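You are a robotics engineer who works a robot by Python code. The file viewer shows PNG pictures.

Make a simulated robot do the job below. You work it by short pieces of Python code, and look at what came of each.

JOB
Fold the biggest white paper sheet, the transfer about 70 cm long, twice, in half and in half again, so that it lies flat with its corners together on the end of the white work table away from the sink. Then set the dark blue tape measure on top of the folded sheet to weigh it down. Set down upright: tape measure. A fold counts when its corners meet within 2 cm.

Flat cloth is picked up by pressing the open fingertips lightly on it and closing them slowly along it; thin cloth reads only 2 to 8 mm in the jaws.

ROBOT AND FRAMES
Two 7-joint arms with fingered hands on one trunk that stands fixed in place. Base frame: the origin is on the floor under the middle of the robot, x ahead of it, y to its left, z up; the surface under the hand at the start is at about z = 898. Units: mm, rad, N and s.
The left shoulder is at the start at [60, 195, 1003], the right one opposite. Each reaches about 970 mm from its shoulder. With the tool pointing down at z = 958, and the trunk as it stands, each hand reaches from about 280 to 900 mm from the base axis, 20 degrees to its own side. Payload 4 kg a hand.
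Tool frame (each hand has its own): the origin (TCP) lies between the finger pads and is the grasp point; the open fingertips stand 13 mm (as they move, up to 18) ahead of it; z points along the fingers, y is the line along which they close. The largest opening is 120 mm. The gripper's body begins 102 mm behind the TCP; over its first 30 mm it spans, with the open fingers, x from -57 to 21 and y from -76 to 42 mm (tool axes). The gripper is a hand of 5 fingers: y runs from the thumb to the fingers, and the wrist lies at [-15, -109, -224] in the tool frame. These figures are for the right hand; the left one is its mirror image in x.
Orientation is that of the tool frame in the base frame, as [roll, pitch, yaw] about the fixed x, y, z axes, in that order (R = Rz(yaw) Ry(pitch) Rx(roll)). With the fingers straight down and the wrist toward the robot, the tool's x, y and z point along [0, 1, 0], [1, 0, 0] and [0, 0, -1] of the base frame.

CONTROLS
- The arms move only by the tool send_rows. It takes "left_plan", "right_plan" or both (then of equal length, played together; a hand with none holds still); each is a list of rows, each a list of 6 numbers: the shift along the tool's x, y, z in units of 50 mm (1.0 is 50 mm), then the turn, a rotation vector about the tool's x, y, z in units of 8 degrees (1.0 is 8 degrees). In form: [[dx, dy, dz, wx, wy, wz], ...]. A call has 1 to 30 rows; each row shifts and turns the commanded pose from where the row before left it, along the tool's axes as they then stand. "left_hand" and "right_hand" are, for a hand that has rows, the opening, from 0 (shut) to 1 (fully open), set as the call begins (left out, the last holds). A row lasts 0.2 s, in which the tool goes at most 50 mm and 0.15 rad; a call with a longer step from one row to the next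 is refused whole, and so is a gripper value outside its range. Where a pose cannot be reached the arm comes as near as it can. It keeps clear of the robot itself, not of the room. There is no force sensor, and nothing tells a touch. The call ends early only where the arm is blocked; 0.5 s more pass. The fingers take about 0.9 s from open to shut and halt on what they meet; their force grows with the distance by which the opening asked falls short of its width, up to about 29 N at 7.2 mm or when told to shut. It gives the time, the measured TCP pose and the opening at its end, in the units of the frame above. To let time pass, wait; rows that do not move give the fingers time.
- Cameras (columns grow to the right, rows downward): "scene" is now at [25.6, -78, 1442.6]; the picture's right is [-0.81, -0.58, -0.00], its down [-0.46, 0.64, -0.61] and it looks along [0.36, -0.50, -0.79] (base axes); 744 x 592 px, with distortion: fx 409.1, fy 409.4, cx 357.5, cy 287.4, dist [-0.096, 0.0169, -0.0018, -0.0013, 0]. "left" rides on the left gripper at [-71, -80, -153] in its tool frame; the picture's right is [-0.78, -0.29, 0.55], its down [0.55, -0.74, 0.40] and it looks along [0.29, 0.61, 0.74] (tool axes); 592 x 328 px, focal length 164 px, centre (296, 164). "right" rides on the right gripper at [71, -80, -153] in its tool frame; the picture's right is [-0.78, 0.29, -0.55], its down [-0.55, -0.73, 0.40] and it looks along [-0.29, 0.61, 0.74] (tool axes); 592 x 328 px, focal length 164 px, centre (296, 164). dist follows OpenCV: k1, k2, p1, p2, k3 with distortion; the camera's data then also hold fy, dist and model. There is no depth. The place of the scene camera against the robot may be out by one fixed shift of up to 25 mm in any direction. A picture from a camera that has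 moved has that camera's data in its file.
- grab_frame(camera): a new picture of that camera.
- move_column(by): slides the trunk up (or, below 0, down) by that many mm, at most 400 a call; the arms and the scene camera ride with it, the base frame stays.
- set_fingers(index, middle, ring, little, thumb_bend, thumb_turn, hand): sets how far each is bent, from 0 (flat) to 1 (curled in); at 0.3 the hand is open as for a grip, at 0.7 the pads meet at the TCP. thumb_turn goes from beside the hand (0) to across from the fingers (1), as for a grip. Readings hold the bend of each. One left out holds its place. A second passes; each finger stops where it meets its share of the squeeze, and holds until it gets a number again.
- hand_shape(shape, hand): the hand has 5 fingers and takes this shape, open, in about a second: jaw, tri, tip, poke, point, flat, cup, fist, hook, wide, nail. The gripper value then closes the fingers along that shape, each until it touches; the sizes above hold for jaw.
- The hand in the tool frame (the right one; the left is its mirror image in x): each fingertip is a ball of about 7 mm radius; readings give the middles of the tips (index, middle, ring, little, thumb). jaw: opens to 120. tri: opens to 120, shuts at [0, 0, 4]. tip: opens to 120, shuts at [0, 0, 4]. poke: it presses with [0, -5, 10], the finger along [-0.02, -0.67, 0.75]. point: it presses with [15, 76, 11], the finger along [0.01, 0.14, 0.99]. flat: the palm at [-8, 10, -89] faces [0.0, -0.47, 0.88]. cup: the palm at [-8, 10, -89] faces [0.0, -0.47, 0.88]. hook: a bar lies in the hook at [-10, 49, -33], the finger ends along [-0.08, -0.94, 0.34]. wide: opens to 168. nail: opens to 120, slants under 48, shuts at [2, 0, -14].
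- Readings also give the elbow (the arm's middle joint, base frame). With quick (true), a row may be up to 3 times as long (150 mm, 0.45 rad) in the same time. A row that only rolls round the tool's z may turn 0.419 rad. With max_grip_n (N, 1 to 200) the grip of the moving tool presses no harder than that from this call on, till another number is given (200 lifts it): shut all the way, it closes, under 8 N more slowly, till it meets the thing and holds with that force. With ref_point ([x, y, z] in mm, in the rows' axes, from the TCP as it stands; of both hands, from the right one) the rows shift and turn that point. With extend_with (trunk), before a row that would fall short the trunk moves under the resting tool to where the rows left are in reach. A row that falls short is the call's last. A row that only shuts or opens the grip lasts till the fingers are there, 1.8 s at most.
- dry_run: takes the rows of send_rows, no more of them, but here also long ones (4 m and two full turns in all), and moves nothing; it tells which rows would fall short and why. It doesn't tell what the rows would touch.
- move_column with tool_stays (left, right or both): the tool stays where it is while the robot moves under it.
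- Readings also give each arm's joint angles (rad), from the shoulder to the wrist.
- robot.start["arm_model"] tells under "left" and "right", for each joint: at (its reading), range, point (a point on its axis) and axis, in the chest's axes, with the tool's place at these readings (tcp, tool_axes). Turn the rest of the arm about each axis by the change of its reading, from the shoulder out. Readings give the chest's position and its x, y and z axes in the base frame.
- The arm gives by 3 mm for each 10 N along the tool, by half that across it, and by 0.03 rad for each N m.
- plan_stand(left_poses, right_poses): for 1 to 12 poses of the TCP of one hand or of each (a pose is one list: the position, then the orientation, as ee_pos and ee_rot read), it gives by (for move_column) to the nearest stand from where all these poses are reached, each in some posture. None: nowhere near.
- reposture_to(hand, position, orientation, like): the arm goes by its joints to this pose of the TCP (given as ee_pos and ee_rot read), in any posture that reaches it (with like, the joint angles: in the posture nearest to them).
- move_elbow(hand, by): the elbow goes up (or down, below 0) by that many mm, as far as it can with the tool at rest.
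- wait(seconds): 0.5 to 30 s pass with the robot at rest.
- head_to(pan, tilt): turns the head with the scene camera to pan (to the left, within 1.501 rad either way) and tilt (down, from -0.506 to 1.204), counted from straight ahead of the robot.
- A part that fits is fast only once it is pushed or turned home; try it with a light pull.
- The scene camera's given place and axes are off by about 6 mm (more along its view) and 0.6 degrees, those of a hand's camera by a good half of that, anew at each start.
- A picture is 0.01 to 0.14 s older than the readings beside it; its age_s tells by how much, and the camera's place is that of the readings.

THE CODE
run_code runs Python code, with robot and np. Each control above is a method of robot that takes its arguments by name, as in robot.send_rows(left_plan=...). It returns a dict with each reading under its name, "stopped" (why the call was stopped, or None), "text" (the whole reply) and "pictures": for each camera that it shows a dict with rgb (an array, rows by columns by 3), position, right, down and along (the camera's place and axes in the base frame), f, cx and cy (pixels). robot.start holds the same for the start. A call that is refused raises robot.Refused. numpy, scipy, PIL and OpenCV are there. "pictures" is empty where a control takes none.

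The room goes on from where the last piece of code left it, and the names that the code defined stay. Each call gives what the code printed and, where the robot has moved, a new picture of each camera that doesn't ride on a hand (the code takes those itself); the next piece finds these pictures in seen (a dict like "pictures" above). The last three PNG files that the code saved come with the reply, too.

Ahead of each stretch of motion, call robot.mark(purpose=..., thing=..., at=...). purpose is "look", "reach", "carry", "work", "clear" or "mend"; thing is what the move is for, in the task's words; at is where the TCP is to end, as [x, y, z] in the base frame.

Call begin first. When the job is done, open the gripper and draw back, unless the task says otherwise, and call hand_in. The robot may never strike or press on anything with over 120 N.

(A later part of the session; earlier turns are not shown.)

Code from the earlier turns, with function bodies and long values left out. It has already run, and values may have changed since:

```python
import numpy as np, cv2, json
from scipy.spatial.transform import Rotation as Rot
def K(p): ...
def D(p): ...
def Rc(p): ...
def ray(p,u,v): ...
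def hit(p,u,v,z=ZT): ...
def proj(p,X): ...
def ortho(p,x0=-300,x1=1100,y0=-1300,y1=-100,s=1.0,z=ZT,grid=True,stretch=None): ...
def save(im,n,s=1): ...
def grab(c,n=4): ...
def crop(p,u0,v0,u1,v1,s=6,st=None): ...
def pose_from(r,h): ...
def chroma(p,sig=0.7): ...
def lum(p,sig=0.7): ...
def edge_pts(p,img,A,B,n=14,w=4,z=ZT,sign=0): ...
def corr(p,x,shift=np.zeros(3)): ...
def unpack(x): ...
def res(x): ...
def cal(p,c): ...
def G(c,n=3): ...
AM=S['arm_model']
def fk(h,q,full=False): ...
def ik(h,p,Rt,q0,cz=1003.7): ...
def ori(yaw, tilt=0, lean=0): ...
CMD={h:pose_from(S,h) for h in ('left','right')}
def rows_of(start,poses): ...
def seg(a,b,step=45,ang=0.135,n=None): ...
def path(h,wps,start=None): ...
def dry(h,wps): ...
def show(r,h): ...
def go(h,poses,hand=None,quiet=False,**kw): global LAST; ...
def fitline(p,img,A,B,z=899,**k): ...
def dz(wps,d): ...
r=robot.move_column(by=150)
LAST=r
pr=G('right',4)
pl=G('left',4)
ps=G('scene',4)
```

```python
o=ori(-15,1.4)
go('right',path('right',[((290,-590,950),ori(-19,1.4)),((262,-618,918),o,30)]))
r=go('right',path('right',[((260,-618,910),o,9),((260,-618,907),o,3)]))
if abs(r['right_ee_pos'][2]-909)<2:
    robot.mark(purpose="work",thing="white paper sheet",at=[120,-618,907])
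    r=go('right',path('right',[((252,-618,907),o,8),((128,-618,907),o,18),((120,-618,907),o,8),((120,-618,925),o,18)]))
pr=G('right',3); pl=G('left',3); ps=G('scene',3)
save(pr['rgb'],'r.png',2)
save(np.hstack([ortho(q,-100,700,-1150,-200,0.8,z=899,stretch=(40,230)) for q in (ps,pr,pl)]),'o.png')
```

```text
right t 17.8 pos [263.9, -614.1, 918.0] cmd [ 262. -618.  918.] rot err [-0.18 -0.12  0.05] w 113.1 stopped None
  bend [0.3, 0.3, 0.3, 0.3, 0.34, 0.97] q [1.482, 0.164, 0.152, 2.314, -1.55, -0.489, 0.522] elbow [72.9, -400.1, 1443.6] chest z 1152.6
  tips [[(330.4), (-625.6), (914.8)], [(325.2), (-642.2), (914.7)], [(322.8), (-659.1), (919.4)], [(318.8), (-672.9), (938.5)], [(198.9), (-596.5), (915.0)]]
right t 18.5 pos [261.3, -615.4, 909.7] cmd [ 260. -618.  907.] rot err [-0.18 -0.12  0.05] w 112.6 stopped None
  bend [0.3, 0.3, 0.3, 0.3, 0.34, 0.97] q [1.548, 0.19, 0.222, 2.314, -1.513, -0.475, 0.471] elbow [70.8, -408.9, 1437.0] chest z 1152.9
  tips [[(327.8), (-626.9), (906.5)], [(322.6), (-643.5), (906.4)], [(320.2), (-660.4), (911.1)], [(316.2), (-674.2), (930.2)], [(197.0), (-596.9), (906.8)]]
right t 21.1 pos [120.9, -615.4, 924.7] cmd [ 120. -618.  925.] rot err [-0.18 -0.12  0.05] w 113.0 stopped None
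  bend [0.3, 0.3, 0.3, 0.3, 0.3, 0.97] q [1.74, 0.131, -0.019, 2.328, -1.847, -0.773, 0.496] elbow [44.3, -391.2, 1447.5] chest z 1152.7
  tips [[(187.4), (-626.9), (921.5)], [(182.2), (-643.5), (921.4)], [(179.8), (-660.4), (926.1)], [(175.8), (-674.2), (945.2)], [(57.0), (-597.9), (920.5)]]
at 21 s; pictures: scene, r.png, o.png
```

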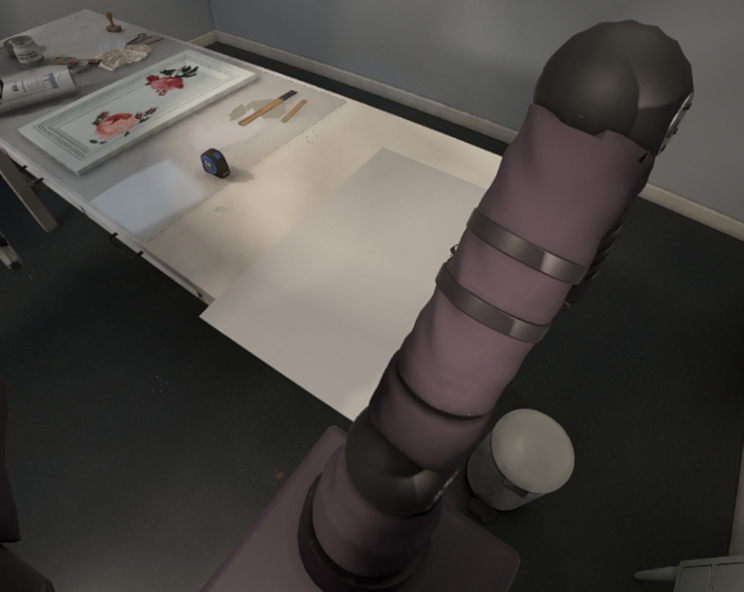

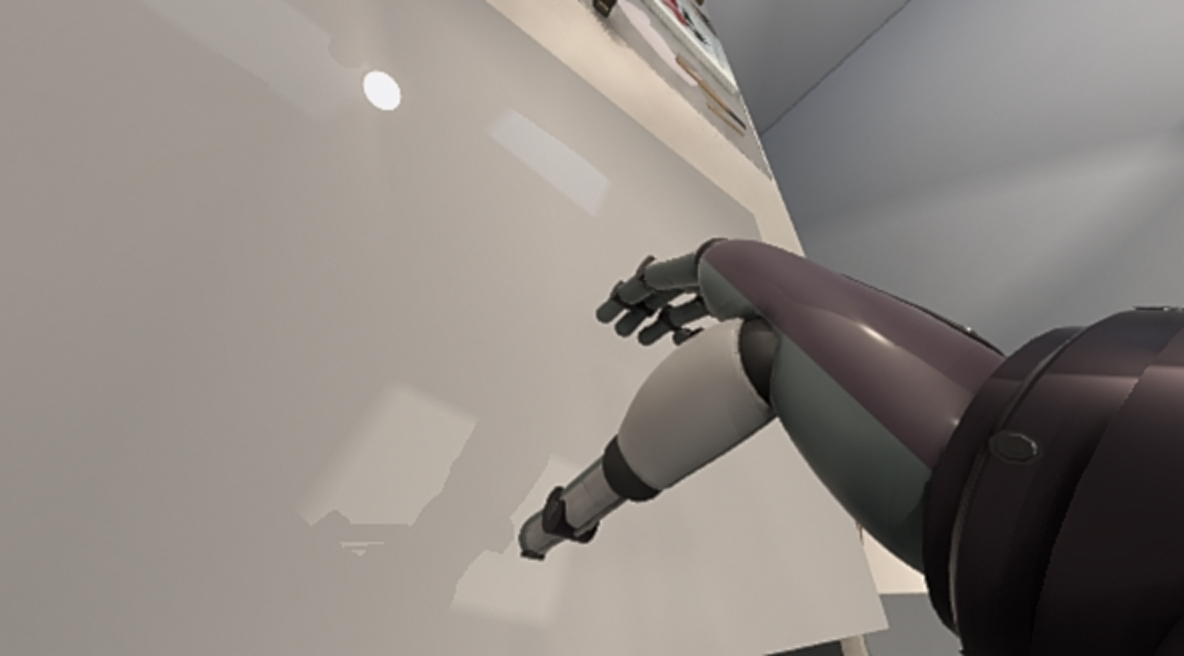

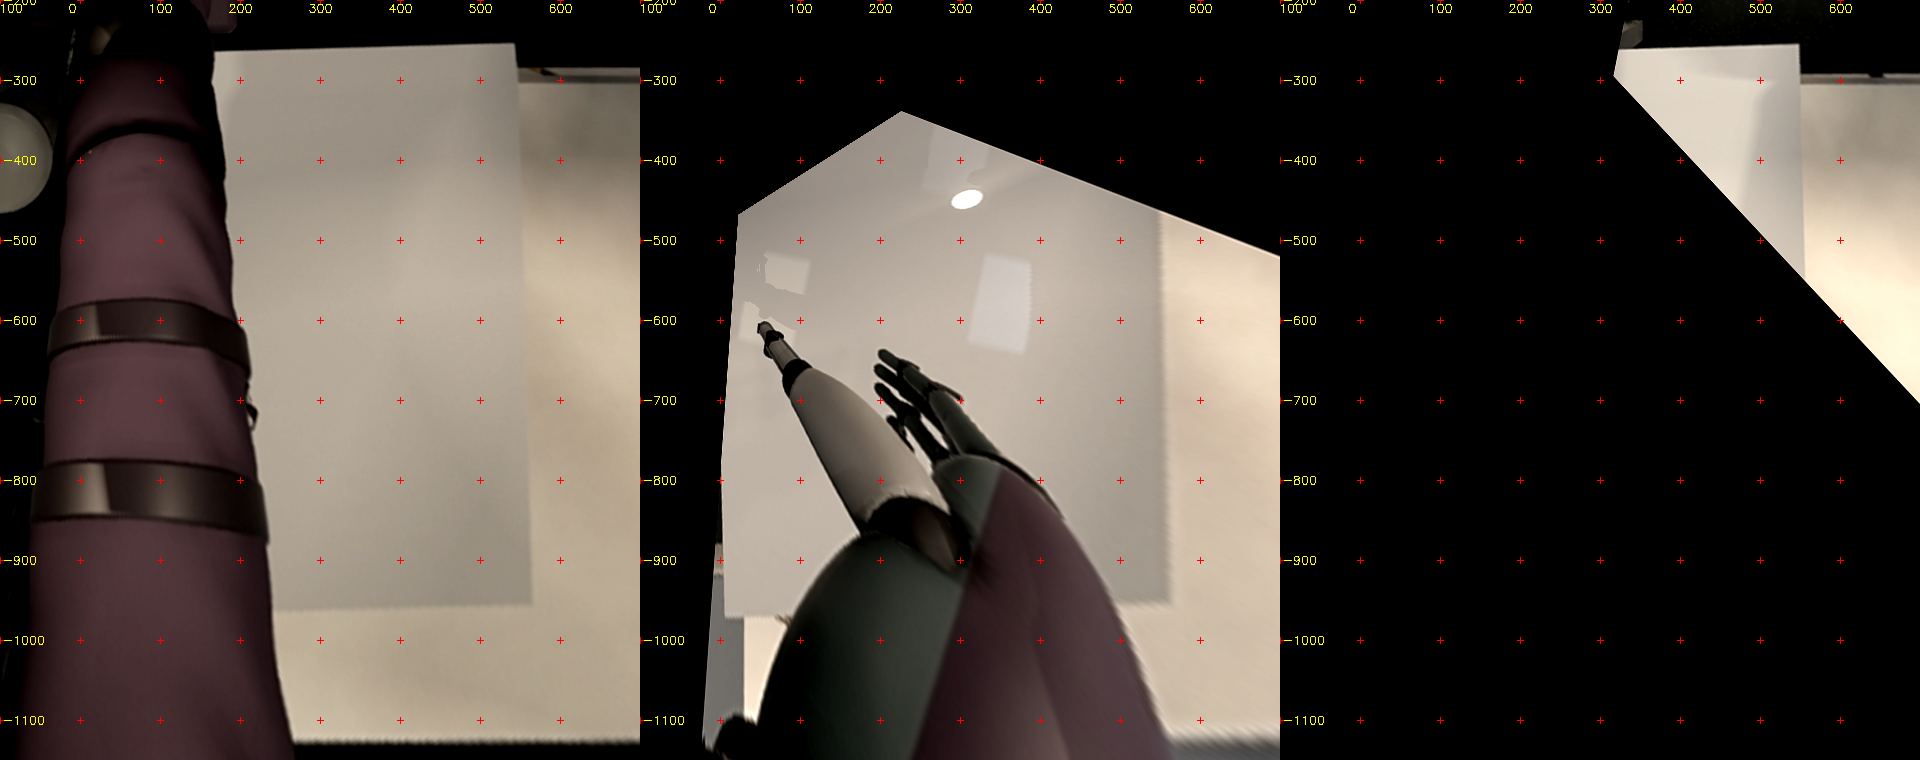

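```python
pl=G('left',8); ps=G('scene',8); pr=G('right',8)
save(crop(pl,420,120,592,328,5,(100,240)),'l.png')
save(crop(ps,180,130,520,430,3,(60,220)),'s.png')
save(crop(pr,340,230,480,328,7,(60,240)),'r.png')
```

```text
at 21 s; pictures: l.png, s.png, r.png
```

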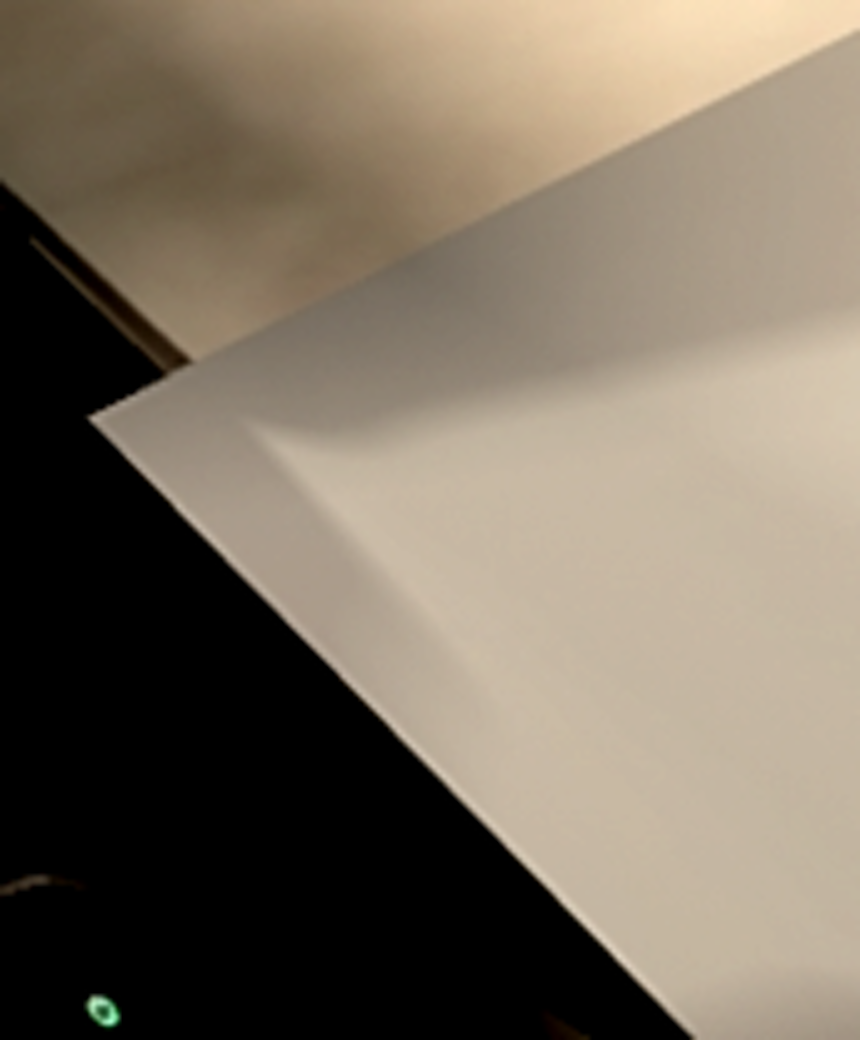

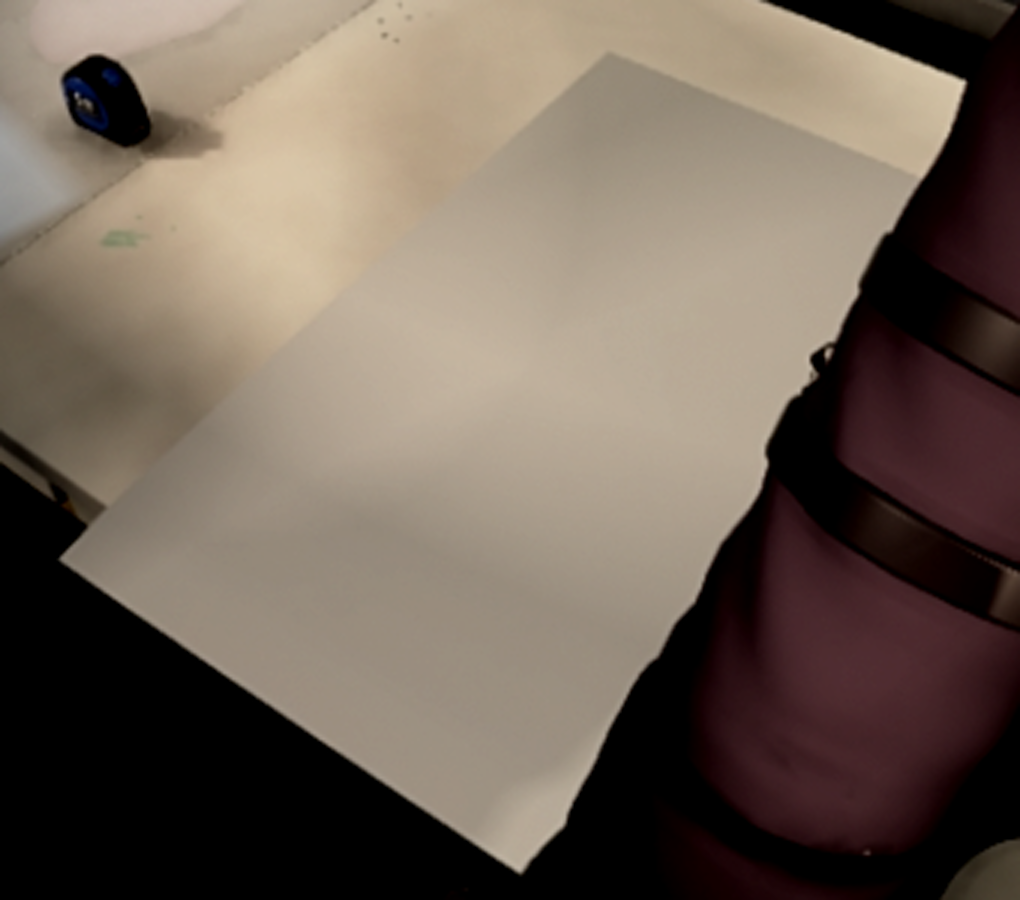

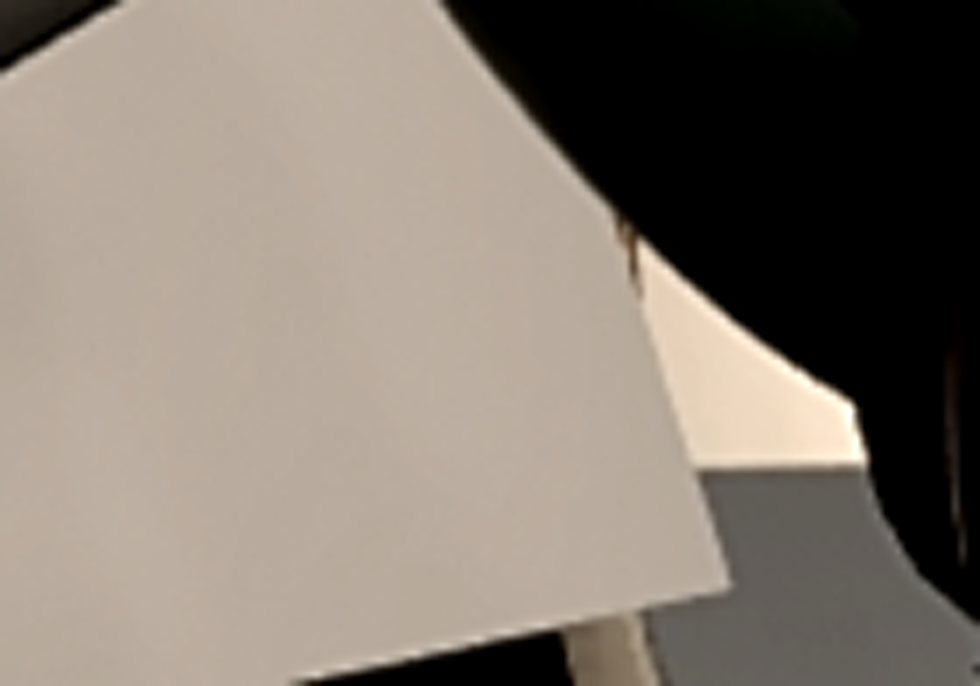

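```python
from scipy.optimize import minimize
def elast(L,Lg,tip=None,phi=None,th0=None,N=40,grip=18):
    # sheet fixed at s=0 (x=0), running toward -x; angle th from -x direction upward. units mm, weight 1/mm
    h=L/N; B=Lg**3
    def geo(th): return np.r_[0,np.cumsum(-h*np.cos(th))],np.r_[0,np.cumsum(h*np.sin(th))]
    kf=40.; kp=200.; kphi=B*1.0
    def E(th):
        x,z=geo(th); d=np.diff(th); e=0.5*B/h*(d@d)+h*z.sum()+0.5*kf*(np.minimum(z,0)**2).sum()
        gz=h+kf*np.minimum(z,0); gx=np.zeros(N+1); g=np.zeros(N); g[1:]+=B/h*d; g[:-1]-=B/h*d
        if tip is not None:
            dx,dz_=x[-1]-tip[0],z[-1]-tip[1]; e+=0.5*kp*(dx*dx+dz_*dz_); gx[-1]+=kp*dx; gz[-1]+=kp*dz_
        if phi is not None: e+=0.5*kphi*(th[-1]-phi)**2; g[-1]+=kphi*(th[-1]-phi)
        g+=np.cumsum(gx[::-1])[::-1][1:]*h*np.sin(th)+np.cumsum(gz[::-1])[::-1][1:]*h*np.cos(th)
        return e,g
    s=minimize(E,np.zeros(N) if th0 is None else th0,jac=True,method='L-BFGS-B',options=dict(maxiter=4000,maxfun=8000,ftol=1e-14))
    x,z=geo(s.x); F=(-kp*(x[-1]-tip[0]),-kp*(z[-1]-tip[1])) if tip is not None else (0,0)
    return s.x,x,z,F
import matplotlib; matplotlib.use('Agg'); import matplotlib.pyplot as plt
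```

```text
Traceback (most recent call last):
  File "code15", line 19, in <module>
    import matplotlib; matplotlib.use('Agg'); import matplotlib.pyplot as plt
    ^^^^^^^^^^^^^^^^^
ModuleNotFoundError: No module named 'matplotlib'
at 21 s; pictures: none, as the robot has not moved
```

```python
L=545.
pathxz=[(-535,40),(-510,95),(-470,150),(-420,190),(-360,215),(-290,225),(-220,210),(-160,175),(-110,135),(-70,95),(-40,60),(-20,35)]
im=np.full((4*300,1400,3),255,np.uint8)
for j,Lg in enumerate((50,70,90,120)):
  for k,mode in enumerate(('free','clamp')):
    th=None; out=[]
    for i,t in enumerate(pathxz):
        phi=None if mode=='free' else np.radians(min(150,np.degrees(free[i])))
        th,x,z,F=elast(L,Lg,t,phi,th)
        out.append((round(np.degrees(th[-1])),round(F[0]),round(F[1])))
        cv2.polylines(im,[np.int32(np.c_[x+600+700*k,280+300*j-z])],False,(0,0,200),1,cv2.LINE_AA)
    if mode=='free': free=[np.radians(a[0]) for a in out]
    print(Lg,mode,out)
    th2,x,z,F=elast(L+18,Lg,None,None,th); cv2.polylines(im,[np.int32(np.c_[x+600+700*k,280+300*j-z])],False,(200,0,0),2,cv2.LINE_AA)
    th2,x,z,F=elast(L+18,Lg,(0,0),None,th); print('   tip held at corner',np.round(F),'loop h',z.max().round(),'xmin',x.min().round()); cv2.polylines(im,[np.int32(np.c_[x+600+700*k,280+300*j-z])],False,(0,150,0),2,cv2.LINE_AA)
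save(im,'e.png')
```

```text
50 free [(38, -48, 87), (54, -96, 173), (68, -71, 216), (81, -29, 223), (93, 10, 211), (103, 36, 191), (112, 48, 161), (117, 43, 133), (113, 22, 119), (98, -6, 113), (120, -2, 80), (140, 1, 63)]
   tip held at corner [-0. 15.] loop h 43.0 xmin -265.0
50 clamp [(38, -46, 87), (54, -96, 172), (68, -71, 215), (81, -29, 223), (93, 9, 211), (103, 36, 191), (112, 48, 161), (117, 43, 133), (113, 22, 119), (98, -6, 113), (120, -2, 81), (140, 1, 62)]
   tip held at corner [-0. 15.] loop h 43.0 xmin -265.0
70 free [(36, 45, 59), (54, -58, 153), (69, -48, 200), (83, -9, 205), (98, 27, 192), (112, 53, 169), (126, 66, 136), (140, 63, 104), (151, 51, 86), (158, 36, 79), (162, 20, 78), (162, 5, 82)]
   tip held at corner [-1. 21.] loop h 61.0 xmin -257.0
70 clamp [(36, 48, 58), (54, -57, 153), (69, -48, 200), (83, -8, 205), (98, 27, 192), (112, 53, 170), (126, 66, 136), (140, 63, 104), (150, 51, 85), (150, 33, 73), (150, 14, 73), (150, -2, 78)]
   tip held at corner [-1. 21.] loop h 61.0 xmin -257.0
90 free [(34, 170, 28), (54, 8, 120), (70, -9, 172), (85, 21, 177), (102, 53, 161), (118, 75, 137), (136, 84, 101), (154, 78, 68), (170, 64, 50), (181, 48, 44), (190, 33, 45), (195, 24, 49)]
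   tip held at corner [ 9. 53.] loop h 82.0 xmin -250.0
90 clamp [(34, 161, 29), (54, 3, 122), (70, -12, 174), (85, 22, 177), (102, 52, 162), (118, 75, 136), (136, 84, 100), (150, 79, 59), (150, 61, 17), (151, 33, -2), (151, 7, -4), (151, -12, 1)]
   tip held at corner [ 9. 53.] loop h 82.0 xmin -250.0
120 free [(29, 389, -14), (52, 164, 46), (70, 90, 104), (87, 95, 107), (105, 111, 85), (124, 118, 57), (145, 113, 15), (166, 93, -22), (183, 67, -39), (198, 42, -40), (209, 22, -32), (216, 10, -23)]
   tip held at corner [-2.  1.] loop h 109.0 xmin -233.0
120 clamp [(29, 401, -14), (52, 169, 45), (70, 85, 106), (87, 93, 108), (105, 110, 86), (124, 117, 58), (145, 112, 16), (150, 107, -88), (151, 66, -165), (151, 12, -198), (151, -35, -201), (151, -67, -192)]
   tip held at corner [-2.  1.] loop h 109.0 xmin -233.0
at 21 s; pictures: e.png
```

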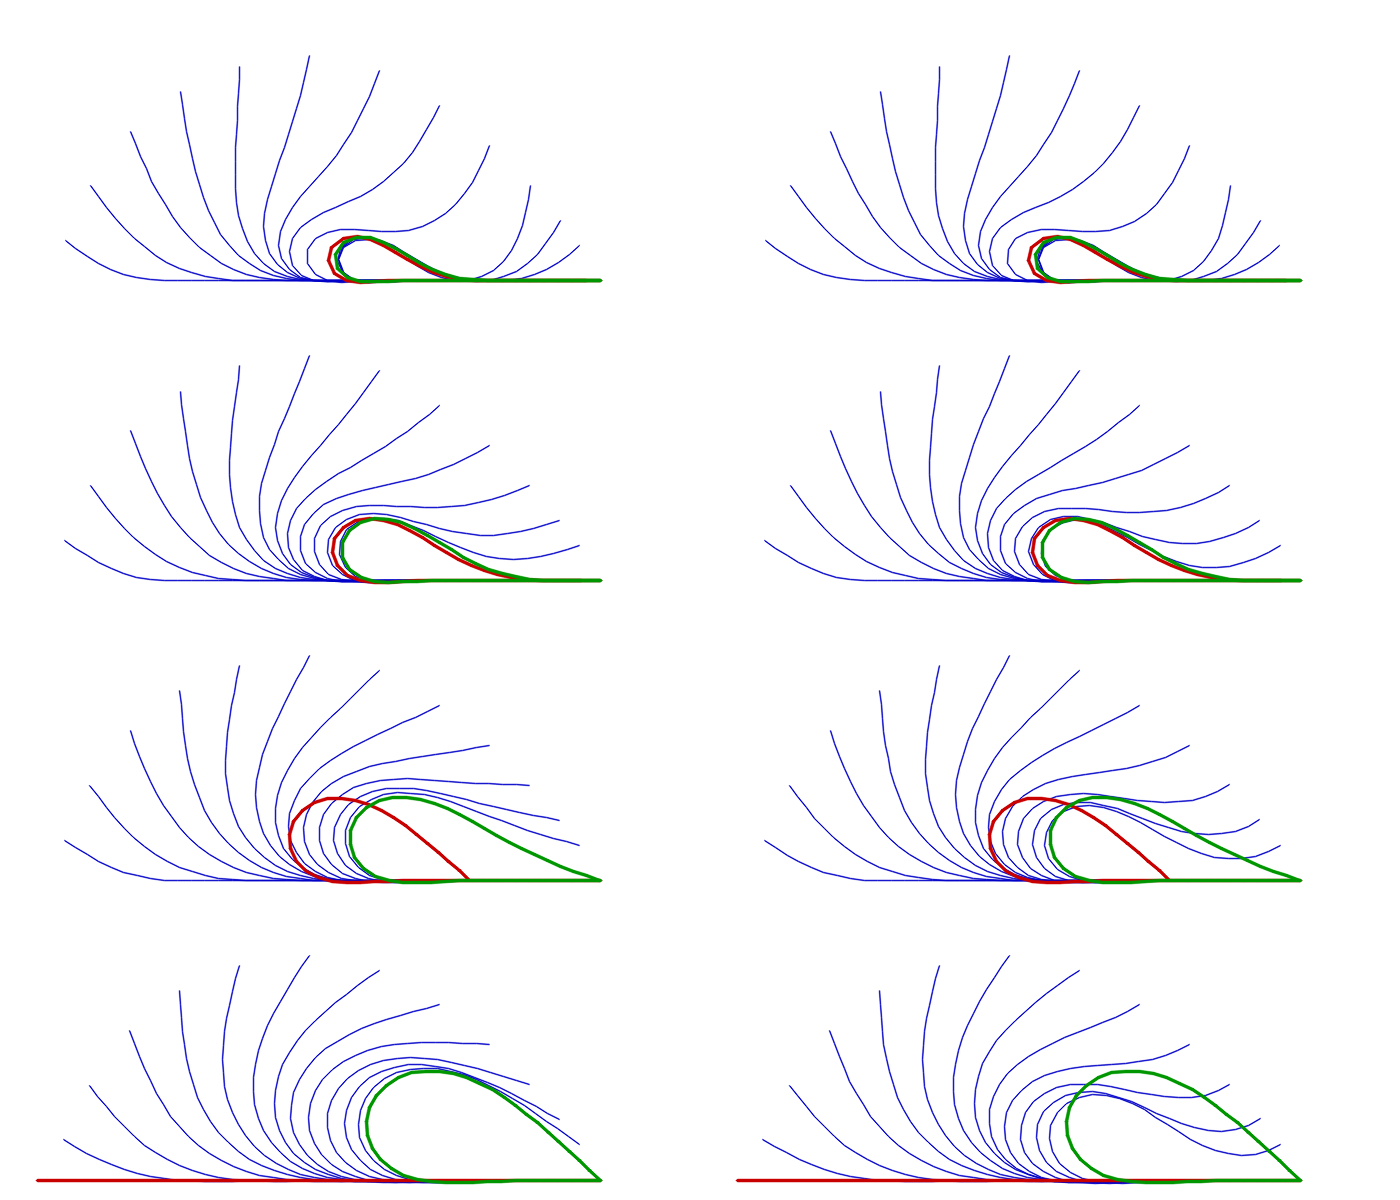

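```python
YAW=1.5; LEAN=22
A_=np.array([-7.,-620.]); ex=np.array([np.cos(np.radians(YAW)),np.sin(np.radians(YAW))]); E_=A_+563*ex
def fp(s,z): q=E_+s*ex; return (q[0],q[1],899+z)
appr=[((40,-620,945),ori(-4,25,10)),((-20,-620,945),ori(YAW,48,LEAN)),((-18,-620,910),ori(YAW,55,LEAN)),((8,-619,908),ori(YAW,55,LEAN))]
tl=[52,36,21,6,-9,-23,-37,-48,-55,-58,-58,-58]
fold=[(fp(s,z),ori(YAW,t,LEAN)) for (s,z),t in zip(pathxz,tl)]
r=dry('right',appr+fold)
q=np.array(LAST['right_joint angles'])
for p_,o_ in path('right',appr+fold)[::3]:
    q,e=ik('right',p_,o_,q,1152.7); print(p_.round(),q.round(2),round(e,1),(fk('right',q,True)[2][[3,5]]+[0,0,1152.7]).round().tolist())
```

```text
right hand would fall short: row 11, 12, 13, 14, 15, 16 (row 11: joint 1, 5 at its end (1 is at the shoulder); short by 26.0 mm and 0.087 rad; another posture of the arm reaches the last pose; with extend_with the robot looks for a place from which the rows are in reach)
right fingertips at the last pose, as now bent (base frame): [[567.0, -600.0, 875.0], [572.0, -616.0, 878.0], [583.0, -629.0, 883.0], [602.0, -636.0, 894.0], [500.0, -606.0, 991.0]]
[ 100. -618.  930.] [ 1.81  0.17 -0.05  2.31 -1.83 -0.93  0.36] 0.0 [[34.0, -398.0, 1441.0], [-35.0, -594.0, 1138.0]]
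[  40. -620.  945.] [ 2.03  0.34 -0.1   2.2  -1.91 -1.39  0.05] 0.0 [[-13.0, -430.0, 1407.0], [-151.0, -582.0, 1101.0]]
[  -5. -620.  945.] [ 2.2   0.58 -0.07  2.05 -1.92 -1.74 -0.12] 0.0 [[-76.0, -456.0, 1349.0], [-231.0, -560.0, 1032.0]]
[   8. -619.  908.] [ 2.23  0.81 -0.    1.96 -1.9  -1.87 -0.2 ] 0.0 [[-112.0, -476.0, 1280.0], [-231.0, -554.0, 941.0]]
[  38. -619.  976.] [ 2.18  0.45 -0.03  2.19 -1.87 -1.68 -0.15] 0.0 [[-48.0, -439.0, 1385.0], [-187.0, -554.0, 1064.0]]
[  86. -618. 1049.] [ 2.12 -0.02  0.04  2.37 -1.85 -1.34  0.05] 0.0 [[45.0, -339.0, 1476.0], [-94.0, -551.0, 1209.0]]
[ 166. -615. 1102.] [ 2.08 -0.39  0.32  2.38 -1.96 -0.95  0.46] 0.0 [[118.0, -233.0, 1500.0], [61.0, -547.0, 1317.0]]
[ 266. -613. 1124.] [ 2.25 -0.53  0.81  2.14 -2.36 -0.78  1.09] 0.0 [[178.0, -205.0, 1487.0], [247.0, -542.0, 1363.0]]
[ 366. -610. 1092.] [ 2.25 -0.5   1.13  2.   -2.86 -0.7   1.64] 65.3 [[183.0, -208.0, 1485.0], [366.0, -487.0, 1341.0]]
[ 446. -608. 1034.] [ 2.25 -0.67  1.26  2.06 -2.86 -0.65  1.73] 152.2 [[219.0, -158.0, 1467.0], [418.0, -416.0, 1306.0]]
[ 501. -607.  976.] [ 2.25 -0.75  1.37  2.09 -2.86 -0.57  1.81] 206.2 [[235.0, -135.0, 1456.0], [442.0, -373.0, 1275.0]]
at 21 s; pictures: scene
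```

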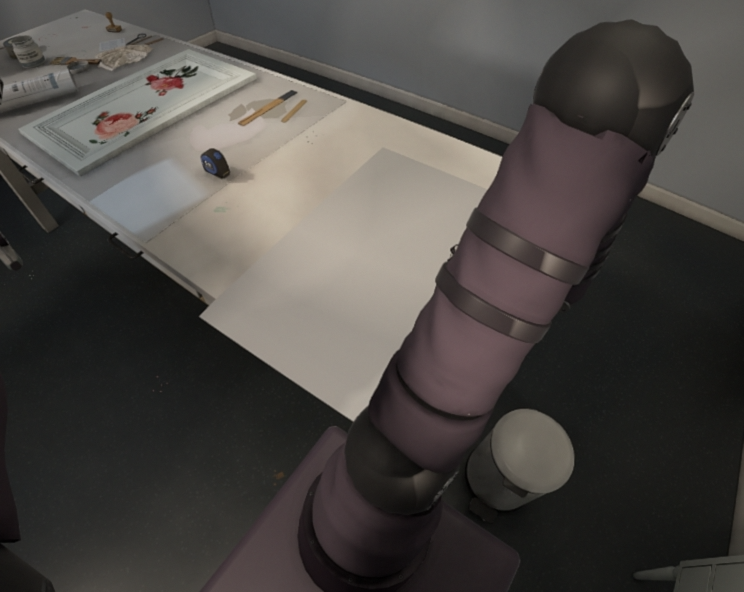

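```python
def mk(lean,tl,t0=55):
    appr=[((40,-620,945),ori(-4,25,lean*0.45)),((-20,-620,945),ori(YAW,t0-7,lean)),((-18,-620,910),ori(YAW,t0,lean)),((8,-619,908),ori(YAW,t0,lean))]
    return appr,[(fp(s,z),ori(YAW,t,lean)) for (s,z),t in zip(pathxz,tl)]
for lean in (0,10,30,40,50,60):
    appr,fold=mk(lean,tl)
    r=robot.dry_run(right_plan=rows_of(CMD['right'],appr+fold)); print(lean,r['text'].split('\n')[0])
    q=np.array(LAST['right_joint angles'])
    if lean>=40:
      for i,(p_,o_) in enumerate(path('right',appr+fold)):
        q,e=ik('right',p_,o_,q,1152.7)
        if i%4==0: print('   ',p_.round(),q.round(2),round(e,1),(fk('right',q,True)[2][[3,5]]+[0,0,1152.7]).round().tolist())
```

```text
0 right hand would fall short: row 11, 12, 13, 14, 15, 16 (row 11: joint 1, 5 at its end (1 is at the shoulder); short by 69.0 mm and 0.244 rad; no clear posture reaches the last pose from here; it does with the tool turned by [0.017, -0.524, 0.0] rad about the base axes; with extend_with the robot looks for a place from which the rows are in reach)
10 right hand would fall short: row 11, 12, 13, 14, 15, 16 (row 11: joint 1, 5 at its end (1 is at the shoulder); short by 49.0 mm and 0.175 rad; another posture of the arm reaches the last pose; with extend_with the robot looks for a place from which the rows are in reach)
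30 right hand would fall short: row 11, 12, 13, 14, 15, 16 (row 11: joint 1, 5 at its end (1 is at the shoulder); short by 11.0 mm and 0.035 rad; another posture of the arm reaches the last pose; with extend_with the robot looks for a place from which the rows are in reach)
40 right hand would fall short: row 7, 8, 9, 10, 11, 12, 13, 14, 15, 16 (row 7: joint 4 at its end (1 is at the shoulder); short by 18.0 mm and 0.07 rad; another posture of the arm reaches the last pose; with extend_with the robot looks for a place from which the rows are in reach)
    [ 100. -618.  930.] [ 1.8   0.16 -0.05  2.34 -1.78 -0.91  0.3 ] 0.0 [[36.0, -394.0, 1444.0], [-34.0, -586.0, 1138.0]]
    [  25. -620.  945.] [ 2.08  0.39 -0.12  2.29 -1.76 -1.51 -0.23] 0.0 [[-28.0, -437.0, 1396.0], [-172.0, -533.0, 1071.0]]
    [ -18. -620.  910.] [ 2.25  0.83 -0.03  2.09 -1.75 -1.95 -0.47] 0.0 [[-121.0, -473.0, 1275.0], [-232.0, -492.0, 925.0]]
    [  38. -619.  976.] [ 2.17  0.45 -0.04  2.39 -1.65 -1.73 -0.5 ] 0.0 [[-47.0, -440.0, 1384.0], [-167.0, -491.0, 1040.0]]
    [ 111. -617. 1069.] [ 0.31 -1.03 -1.29  2.57 -2.42 -0.19  0.25] 0.0 [[-235.0, -206.0, 1350.0], [-41.0, -488.0, 1220.0]]
    [ 231. -614. 1119.] [ 1.03 -0.44 -0.21  2.43 -2.58 -0.18  0.93] 0.0 [[-8.0, -218.0, 1500.0], [172.0, -482.0, 1323.0]]
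    [ 366. -610. 1092.] [ 2.25 -0.58  1.17  2.09 -2.86 -0.45  1.51] 31.0 [[199.0, -186.0, 1479.0], [375.0, -455.0, 1309.0]]
    [ 466. -608. 1014.] [ 2.25 -0.79  1.34  2.13 -2.86 -0.44  1.6 ] 138.3 [[241.0, -124.0, 1450.0], [433.0, -373.0, 1266.0]]
    [ 536. -606.  934.] [ 2.25 -1.31  1.48  2.25 -2.03 -0.44  1.19] 202.3 [[302.0, 1.0, 1323.0], [473.0, -291.0, 1179.0]]
50 right hand would fall short: row 7, 8, 9, 10, 11, 12, 13, 14, 15, 16 (row 7: joint 4 at its end (1 is at the shoulder); short by 61.0 mm and 0.227 rad; another posture of the arm reaches the last pose; with extend_with the robot looks for a place from which the rows are in reach)
    [ 104. -618.  929.] [ 1.79  0.15 -0.04  2.35 -1.77 -0.87  0.31] 0.0 [[38.0, -392.0, 1446.0], [-26.0, -585.0, 1140.0]]
    [  40. -620.  945.] [ 2.02  0.31 -0.12  2.35 -1.71 -1.38 -0.23] 0.0 [[-6.0, -423.0, 1415.0], [-143.0, -534.0, 1092.0]]
    [  -8. -620.  945.] [ 2.21  0.61 -0.08  2.31 -1.64 -1.83 -0.58] 0.0 [[-81.0, -458.0, 1342.0], [-204.0, -473.0, 995.0]]
    [  21. -619.  939.] [ 2.21  0.71  0.01  2.33 -1.6  -1.93 -0.69] 0.0 [[-95.0, -472.0, 1309.0], [-173.0, -462.0, 949.0]]
    [  66. -618. 1022.] [ 1.01  0.49 -1.19  2.57 -1.32 -2.01 -0.58] 12.0 [[125.0, -457.0, 1381.0], [-117.0, -473.0, 1104.0]]
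    [ 166. -615. 1102.] [ 0.21  1.3  -2.16  2.57 -1.   -2.01  0.11] 35.3 [[379.0, -326.0, 1229.0], [57.0, -496.0, 1278.0]]
    [ 301. -612. 1116.] [ 0.1   1.92 -2.55  2.43 -1.08 -1.86  0.59] 0.0 [[397.0, -215.0, 1048.0], [280.0, -450.0, 1305.0]]
    [ 421. -609. 1054.] [-0.02  2.06 -2.53  2.04 -1.33 -1.59  0.86] 0.0 [[385.0, -160.0, 1019.0], [470.0, -445.0, 1236.0]]
    [ 501. -607.  976.] [-0.05  2.06 -2.41  1.72 -1.43 -1.43  1.11] 0.0 [[384.0, -153.0, 1019.0], [570.0, -442.0, 1151.0]]
60 right hand would fall short: row 3, 6, 7, 8, 9, 10, 11, 12, 13, 14, 15, 16 (row 3: joint 1, 6 at its end (1 is at the shoulder); short by 20.0 mm and 0.07 rad; another posture of the arm reaches the last pose; with extend_with the robot looks for a place from which the rows are in reach)
    [ 104. -618.  929.] [ 1.79  0.14 -0.04  2.36 -1.74 -0.86  0.29] 0.0 [[39.0, -390.0, 1447.0], [-25.0, -582.0, 1140.0]]
    [  40. -620.  945.] [ 2.01  0.31 -0.12  2.4  -1.64 -1.39 -0.34] 0.0 [[-6.0, -423.0, 1415.0], [-139.0, -518.0, 1086.0]]
    [  -8. -620.  945.] [ 2.21  0.64 -0.05  2.38 -1.55 -1.89 -0.75] 0.0 [[-85.0, -463.0, 1332.0], [-186.0, -448.0, 978.0]]
    [  21. -619.  939.] [ 2.24  0.77  0.08  2.39 -1.52 -1.98 -0.87] 0.0 [[-107.0, -473.0, 1294.0], [-150.0, -436.0, 930.0]]
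    [  66. -618. 1022.] [ 1.27  0.46 -0.86  2.57 -1.26 -2.01 -0.78] 29.2 [[84.0, -465.0, 1380.0], [-116.0, -464.0, 1071.0]]
    [ 166. -615. 1102.] [ 0.25  1.37 -2.05  2.57 -0.73 -2.01  0.09] 58.0 [[383.0, -332.0, 1196.0], [60.0, -495.0, 1253.0]]
    [ 301. -612. 1116.] [ 0.18  2.06 -2.55  2.53 -0.84 -1.87  0.56] 0.0 [[376.0, -219.0, 997.0], [264.0, -426.0, 1279.0]]
    [ 421. -609. 1054.] [-0.2   2.06 -2.33  2.17 -1.27 -1.35  0.68] 0.0 [[381.0, -109.0, 1033.0], [446.0, -421.0, 1217.0]]
    [ 501. -607.  976.] [-0.22  2.06 -2.22  1.86 -1.41 -1.18  0.93] 0.0 [[380.0, -105.0, 1031.0], [544.0, -418.0, 1135.0]]
at 21 s; pictures: scene
```

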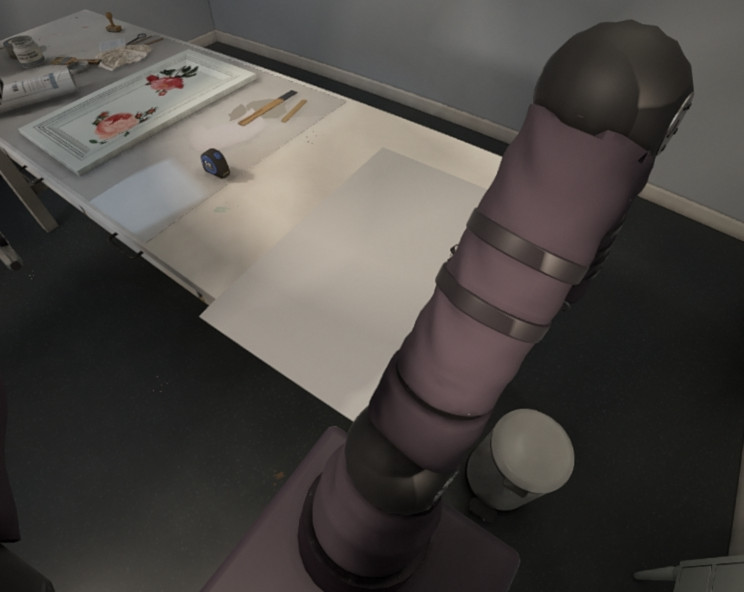

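```python
import time
def fkJ(h,q):
    m=AM[h]; Rr=np.eye(3); t=np.zeros(3); pts=[]; axs=[]
    for i in range(7):
        pt=np.array(m['point'][i]); ax=np.array(m['axis'][i]); ax=ax/np.linalg.norm(ax)
        pts.append(Rr@pt+t); axs.append(Rr@ax)
        a=q[i]-m['at'][i]; Kx=np.array([[0,-ax[2],ax[1]],[ax[2],0,-ax[0]],[-ax[1],ax[0],0]]); Ri=np.eye(3)+np.sin(a)*Kx+(1-np.cos(a))*Kx@Kx
        t=Rr@(pt-Ri@pt)+t; Rr=Rr@Ri
    p=Rr@np.array(m['tcp'])+t; Rt=Rr@np.array(m['tool_axes']).T; pts=np.array(pts); axs=np.array(axs)
    return p,Rt,np.vstack([np.cross(axs,p-pts).T,300*axs.T]),pts
def ikf(h,p,Rt,q,cz,it=12,avoid=0.05):
    rg=np.array(AM[h]['range']); pc=np.array(p,float)-[0.5,-1,cz]; q=q.copy()
    for k in range(it):
        a,b,J,pts=fkJ(h,q); e=np.r_[pc-a,300*cv2.Rodrigues(Rt@b.T)[0].ravel()]
        Ji=J.T@np.linalg.inv(J@J.T+25*np.eye(6)); g=(np.clip(1-(q-rg[:,0])/0.5,0,1)**2-np.clip(1-(rg[:,1]-q)/0.5,0,1)**2)*avoid*(k<it-3)
        dq=Ji@e+(np.eye(7)-Ji@J)@g; m=np.abs(dq).max(); dq*=min(1,0.35/max(m,1e-9)); q=np.clip(q+dq,rg[:,0],rg[:,1])
    a,b,J,pts=fkJ(h,q); e=np.r_[pc-a,300*cv2.Rodrigues(Rt@b.T)[0].ravel()]
    return q,np.linalg.norm(e),pts+[0.5,-1,cz]
def track(h,poses,q,cz):
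    out=[]
    for p_,o_ in poses:
        q,e,pts=ikf(h,p_,o_,q,cz,7); out.append((q,e,pts))
        if e>4: break
    return out
rng=np.random.default_rng(0); rgR=np.array(AM['right']['range'])
t0=time.time()
for lean in (10,25):
    appr,fold=mk(lean,tl); poses=path('right',fold,start=(np.array(appr[-1][0],float),appr[-1][1])); sols=[]
    for k in range(70):
        q,e,pts=ikf('right',*appr[-1],rng.uniform(rgR[:,0],rgR[:,1]),1152.7,30,0.02)
        if e<1 and all(np.abs(q-s).max()>0.35 for s in sols):
            sols.append(q); tr=track('right',poses,q,1152.7)
            print(lean,q.round(2),pts[3].round(),len(tr),'/',len(poses),'end',tr[-1][0].round(2),tr[-1][2][3].round(),'min elbow z',min(t[2][3][2] for t in tr).round())
print(time.time()-t0)
```

```text
10 [ 2.24  0.84  0.05  1.8  -2.04 -1.86  0.02] [-117. -477. 1271.] 12 / 23 end [ 1.87 -0.19  0.6   1.9  -2.86 -0.88  1.62] [  91. -288. 1494.] min elbow z 1310.0
10 [ 2.07  0.87 -0.07  1.42  1.35  2.   -2.79] [ -84. -503. 1252.] 23 / 23 end [ 0.67  1.22  0.75  0.59 -1.27  1.7  -0.38] [ 343. -405. 1177.] min elbow z 1177.0
10 [-0.29 -1.21 -2.22  1.73 -2.56 -1.38  0.43] [-256. -346. 1208.] 11 / 23 end [ 0.93 -0.21 -0.36  1.98 -2.86 -0.81  1.55] [  26. -292. 1492.] min elbow z 1247.0
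10 [-0.25 -1.33 -1.8   1.55  0.39  1.34 -2.26] [-265. -332. 1183.] 23 / 23 end [ 0.53  1.22  0.27  0.47 -0.84  1.62 -0.48] [ 361. -378. 1180.] min elbow z 1180.0
25 [-0.08 -1.46 -1.72  1.73  0.37  1.11 -2.43] [-287. -268. 1161.] 23 / 23 end [ 0.8   1.07  0.78  1.09 -1.42  1.56 -0.25] [ 303. -444. 1218.] min elbow z 1203.0
25 [-0.25 -1.11 -2.33  1.95 -2.29 -1.33  0.03] [-250. -341. 1243.] 12 / 23 end [ 1.58 -0.3   0.35  2.09 -2.86 -0.59  1.49] [  73. -247. 1503.] min elbow z 1281.0
25 [ 2.05  0.81 -0.22  1.99 -1.8  -2.   -0.28] [ -76. -499. 1271.] 14 / 23 end [ 2.25 -0.46  1.23  1.9  -2.86 -0.75  1.65] [ 179. -218. 1486.] min elbow z 1312.0
25 [-0.23 -1.18 -2.03  1.67  0.74  1.29 -2.7 ] [-257. -336. 1227.] 23 / 23 end [ 0.83  1.09  0.85  1.09 -1.47  1.59 -0.24] [ 300. -448. 1211.] min elbow z 1211.0
3.234104871749878
at 21 s; pictures: none, as the robot has not moved
```

```python
for nm,uv,z in [('baseboard',(742,240),0),('baseboard2',(732,550),0),('leg foot',(637,575),0),('cab bottom',(680,560),200),('bin',(510,500),0)]:
    print(nm,hit(ps,*uv,z).round())
for X in [(-287,-268,1161),(-250,-340,1240),(-240,-560,940),(-330,-560,940),(-350,-300,1100)]: print(X,proj(ps,X).round())
save(crop(ps,560,180,744,592,3,(0,120)),'s.png')
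```

```text
baseboard [ -937. -2698.     0.]
baseboard2 [-1054.  -889.     0.]
leg foot [-766. -622.    0.]
cab bottom [-773. -666.  200.]
bin [-289. -602.    0.]
(-287, -268, 1161) [[762. 593.]]
(-250, -340, 1240) [[800. 481.]]
(-240, -560, 940) [[647. 405.]]
(-330, -560, 940) [[698. 433.]]
(-350, -300, 1100) [[780. 600.]]
at 21 s; pictures: s.png
```

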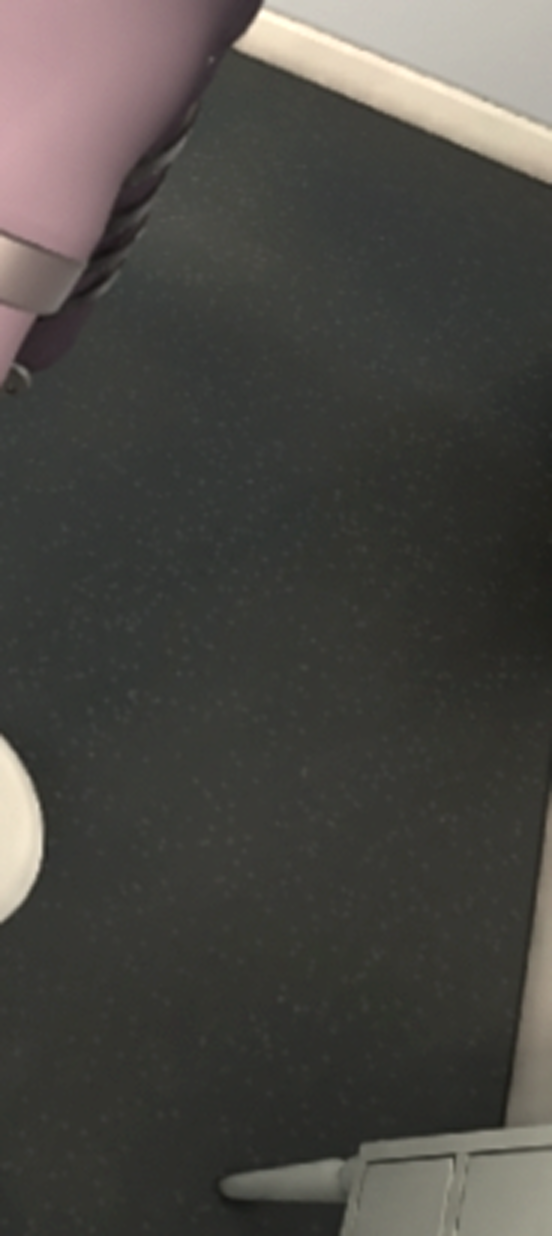

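```python
LEAN=25
qn=np.array(LAST['right_joint angles'])
for startz in (925,1000):
  qa,e,_=ikf('right',(100 if startz>930 else 120,-618,startz),CMD['right'][1],qn,1152.7,10,0)
  for tgt in [((-40,-620,990),ori(YAW,45,LEAN))]:
    for seed in ([-0.08,-1.46,-1.72,1.73,0.37,1.11,-2.43],[-0.23,-1.18,-2.03,1.67,0.74,1.29,-2.7],[0.1,-1.2,-1.5,1.8,0.6,1.1,-2.5]):
        qb,e,pts=ikf('right',*tgt,np.array(seed),1152.7,15,0.02); print(startz,qb.round(2),round(e,1),pts[3].round())
        print('   ',[(fkJ('right',qa+(qb-qa)*t)[0]+[0,0,1152.7]).round().tolist() for t in np.linspace(0,1,9)])
```

```text
925 [ 0.07 -1.21 -1.61  1.77  0.43  1.14 -2.34] 0.0 [-272. -249. 1264.]
    [[119.0, -617.0, 925.0], [47.0, -734.0, 1024.0], [-42.0, -783.0, 1148.0], [-137.0, -768.0, 1229.0], [-215.0, -723.0, 1232.0], [-244.0, -679.0, 1168.0], [-210.0, -649.0, 1082.0], [-130.0, -630.0, 1016.0], [-41.0, -619.0, 990.0]]
925 [-0.05 -0.92 -1.94  1.71  0.77  1.33 -2.61] 0.0 [-226. -311. 1327.]
    [[119.0, -617.0, 925.0], [23.0, -735.0, 1008.0], [-87.0, -777.0, 1113.0], [-188.0, -749.0, 1171.0], [-251.0, -692.0, 1156.0], [-251.0, -640.0, 1091.0], [-194.0, -611.0, 1024.0], [-110.0, -604.0, 990.0], [-41.0, -619.0, 990.0]]
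925 [ 0.06 -1.15 -1.67  1.76  0.5   1.17 -2.39] 0.0 [-265. -260. 1278.]
    [[119.0, -617.0, 925.0], [42.0, -734.0, 1021.0], [-50.0, -782.0, 1141.0], [-147.0, -766.0, 1218.0], [-222.0, -719.0, 1217.0], [-246.0, -674.0, 1153.0], [-207.0, -643.0, 1070.0], [-126.0, -626.0, 1011.0], [-41.0, -619.0, 990.0]]
1000 [ 0.07 -1.21 -1.61  1.77  0.43  1.14 -2.34] 0.0 [-272. -249. 1264.]
    [[99.0, -617.0, 1000.0], [39.0, -735.0, 1106.0], [-54.0, -781.0, 1230.0], [-163.0, -762.0, 1299.0], [-253.0, -716.0, 1279.0], [-284.0, -675.0, 1189.0], [-239.0, -648.0, 1083.0], [-143.0, -630.0, 1010.0], [-41.0, -619.0, 990.0]]
1000 [-0.05 -0.92 -1.94  1.71  0.77  1.33 -2.61] 0.0 [-226. -311. 1327.]
    [[99.0, -617.0, 1000.0], [16.0, -741.0, 1093.0], [-101.0, -782.0, 1195.0], [-218.0, -751.0, 1238.0], [-291.0, -691.0, 1196.0], [-291.0, -638.0, 1105.0], [-222.0, -608.0, 1022.0], [-123.0, -602.0, 983.0], [-41.0, -619.0, 990.0]]
1000 [ 0.06 -1.15 -1.67  1.76  0.5   1.17 -2.39] 0.0 [-265. -260. 1278.]
    [[99.0, -617.0, 1000.0], [34.0, -736.0, 1104.0], [-63.0, -782.0, 1223.0], [-174.0, -762.0, 1287.0], [-261.0, -713.0, 1263.0], [-286.0, -670.0, 1173.0], [-237.0, -642.0, 1070.0], [-140.0, -625.0, 1005.0], [-41.0, -619.0, 990.0]]
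at 21 s; pictures: none, as the robot has not moved
```

```python
robot.mark(purpose="reach",thing="white paper sheet",at=[8,-619,908])
r=go('right',path('right',[((80,-620,985),ori(-12,8,6))]),hand=0.55)
tp,to=np.array([-30.,-620,975]),ori(YAW,45,LEAN)
qb,e,pts=ikf('right',tp,to,np.array([0.06,-1.2,-1.65,1.77,0.45,1.15,-2.35]),1152.7,15,0.02)
try:
    r=robot.reposture_to(hand='right',position=tp.tolist(),orientation=Rot.from_matrix(to).as_euler('xyz').tolist(),like=qb.tolist())
    LAST=r; CMD['right']=(tp,to); show(r,'right')
except robot.Refused as ex_:
    print('refused',ex_)
pr=G('right',3); save(pr['rgb'],'r.png',2)
```

```text
right t 22.1 pos [81.7, -618.8, 983.1] cmd [  80. -620.  985.] rot err [-0.13  0.16  0.01] w 75.1 stopped None
  bend [0.47, 0.47, 0.47, 0.47, 0.43, 0.99] q [1.831, 0.028, -0.119, 2.335, -1.909, -1.009, 0.393] elbow [42.8, -355.4, 1466.9] chest z 1152.7
  tips [[(124.2), (-622.3), (983.9)], [(120.5), (-638.9), (985.2)], [(117.8), (-653.5), (991.7)], [(113.8), (-667.6), (1008.9)], [(36.6), (-609.7), (971.9)]]
right t 29.1 pos [-29.8, -620.1, 974.9] cmd [ -30. -620.  975.] rot err [-0.08  0.03  0.24] w 67.2 stopped None
  bend [0.48, 0.48, 0.48, 0.48, 0.48, 1.0] q [0.045, -1.189, -1.663, 1.787, 0.468, 1.129, -2.402] elbow [-267.8, -261.4, 1265.6] chest z 1152.0
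  tips [[(2.1), (-616.7), (998.2)], [(-1.6), (-631.2), (1004.4)], [(-9.4), (-644.5), (1012.3)], [(-20.6), (-652.6), (1027.8)], [(-56.1), (-622.4), (943.4)]]
at 29 s; pictures: scene, r.png
```

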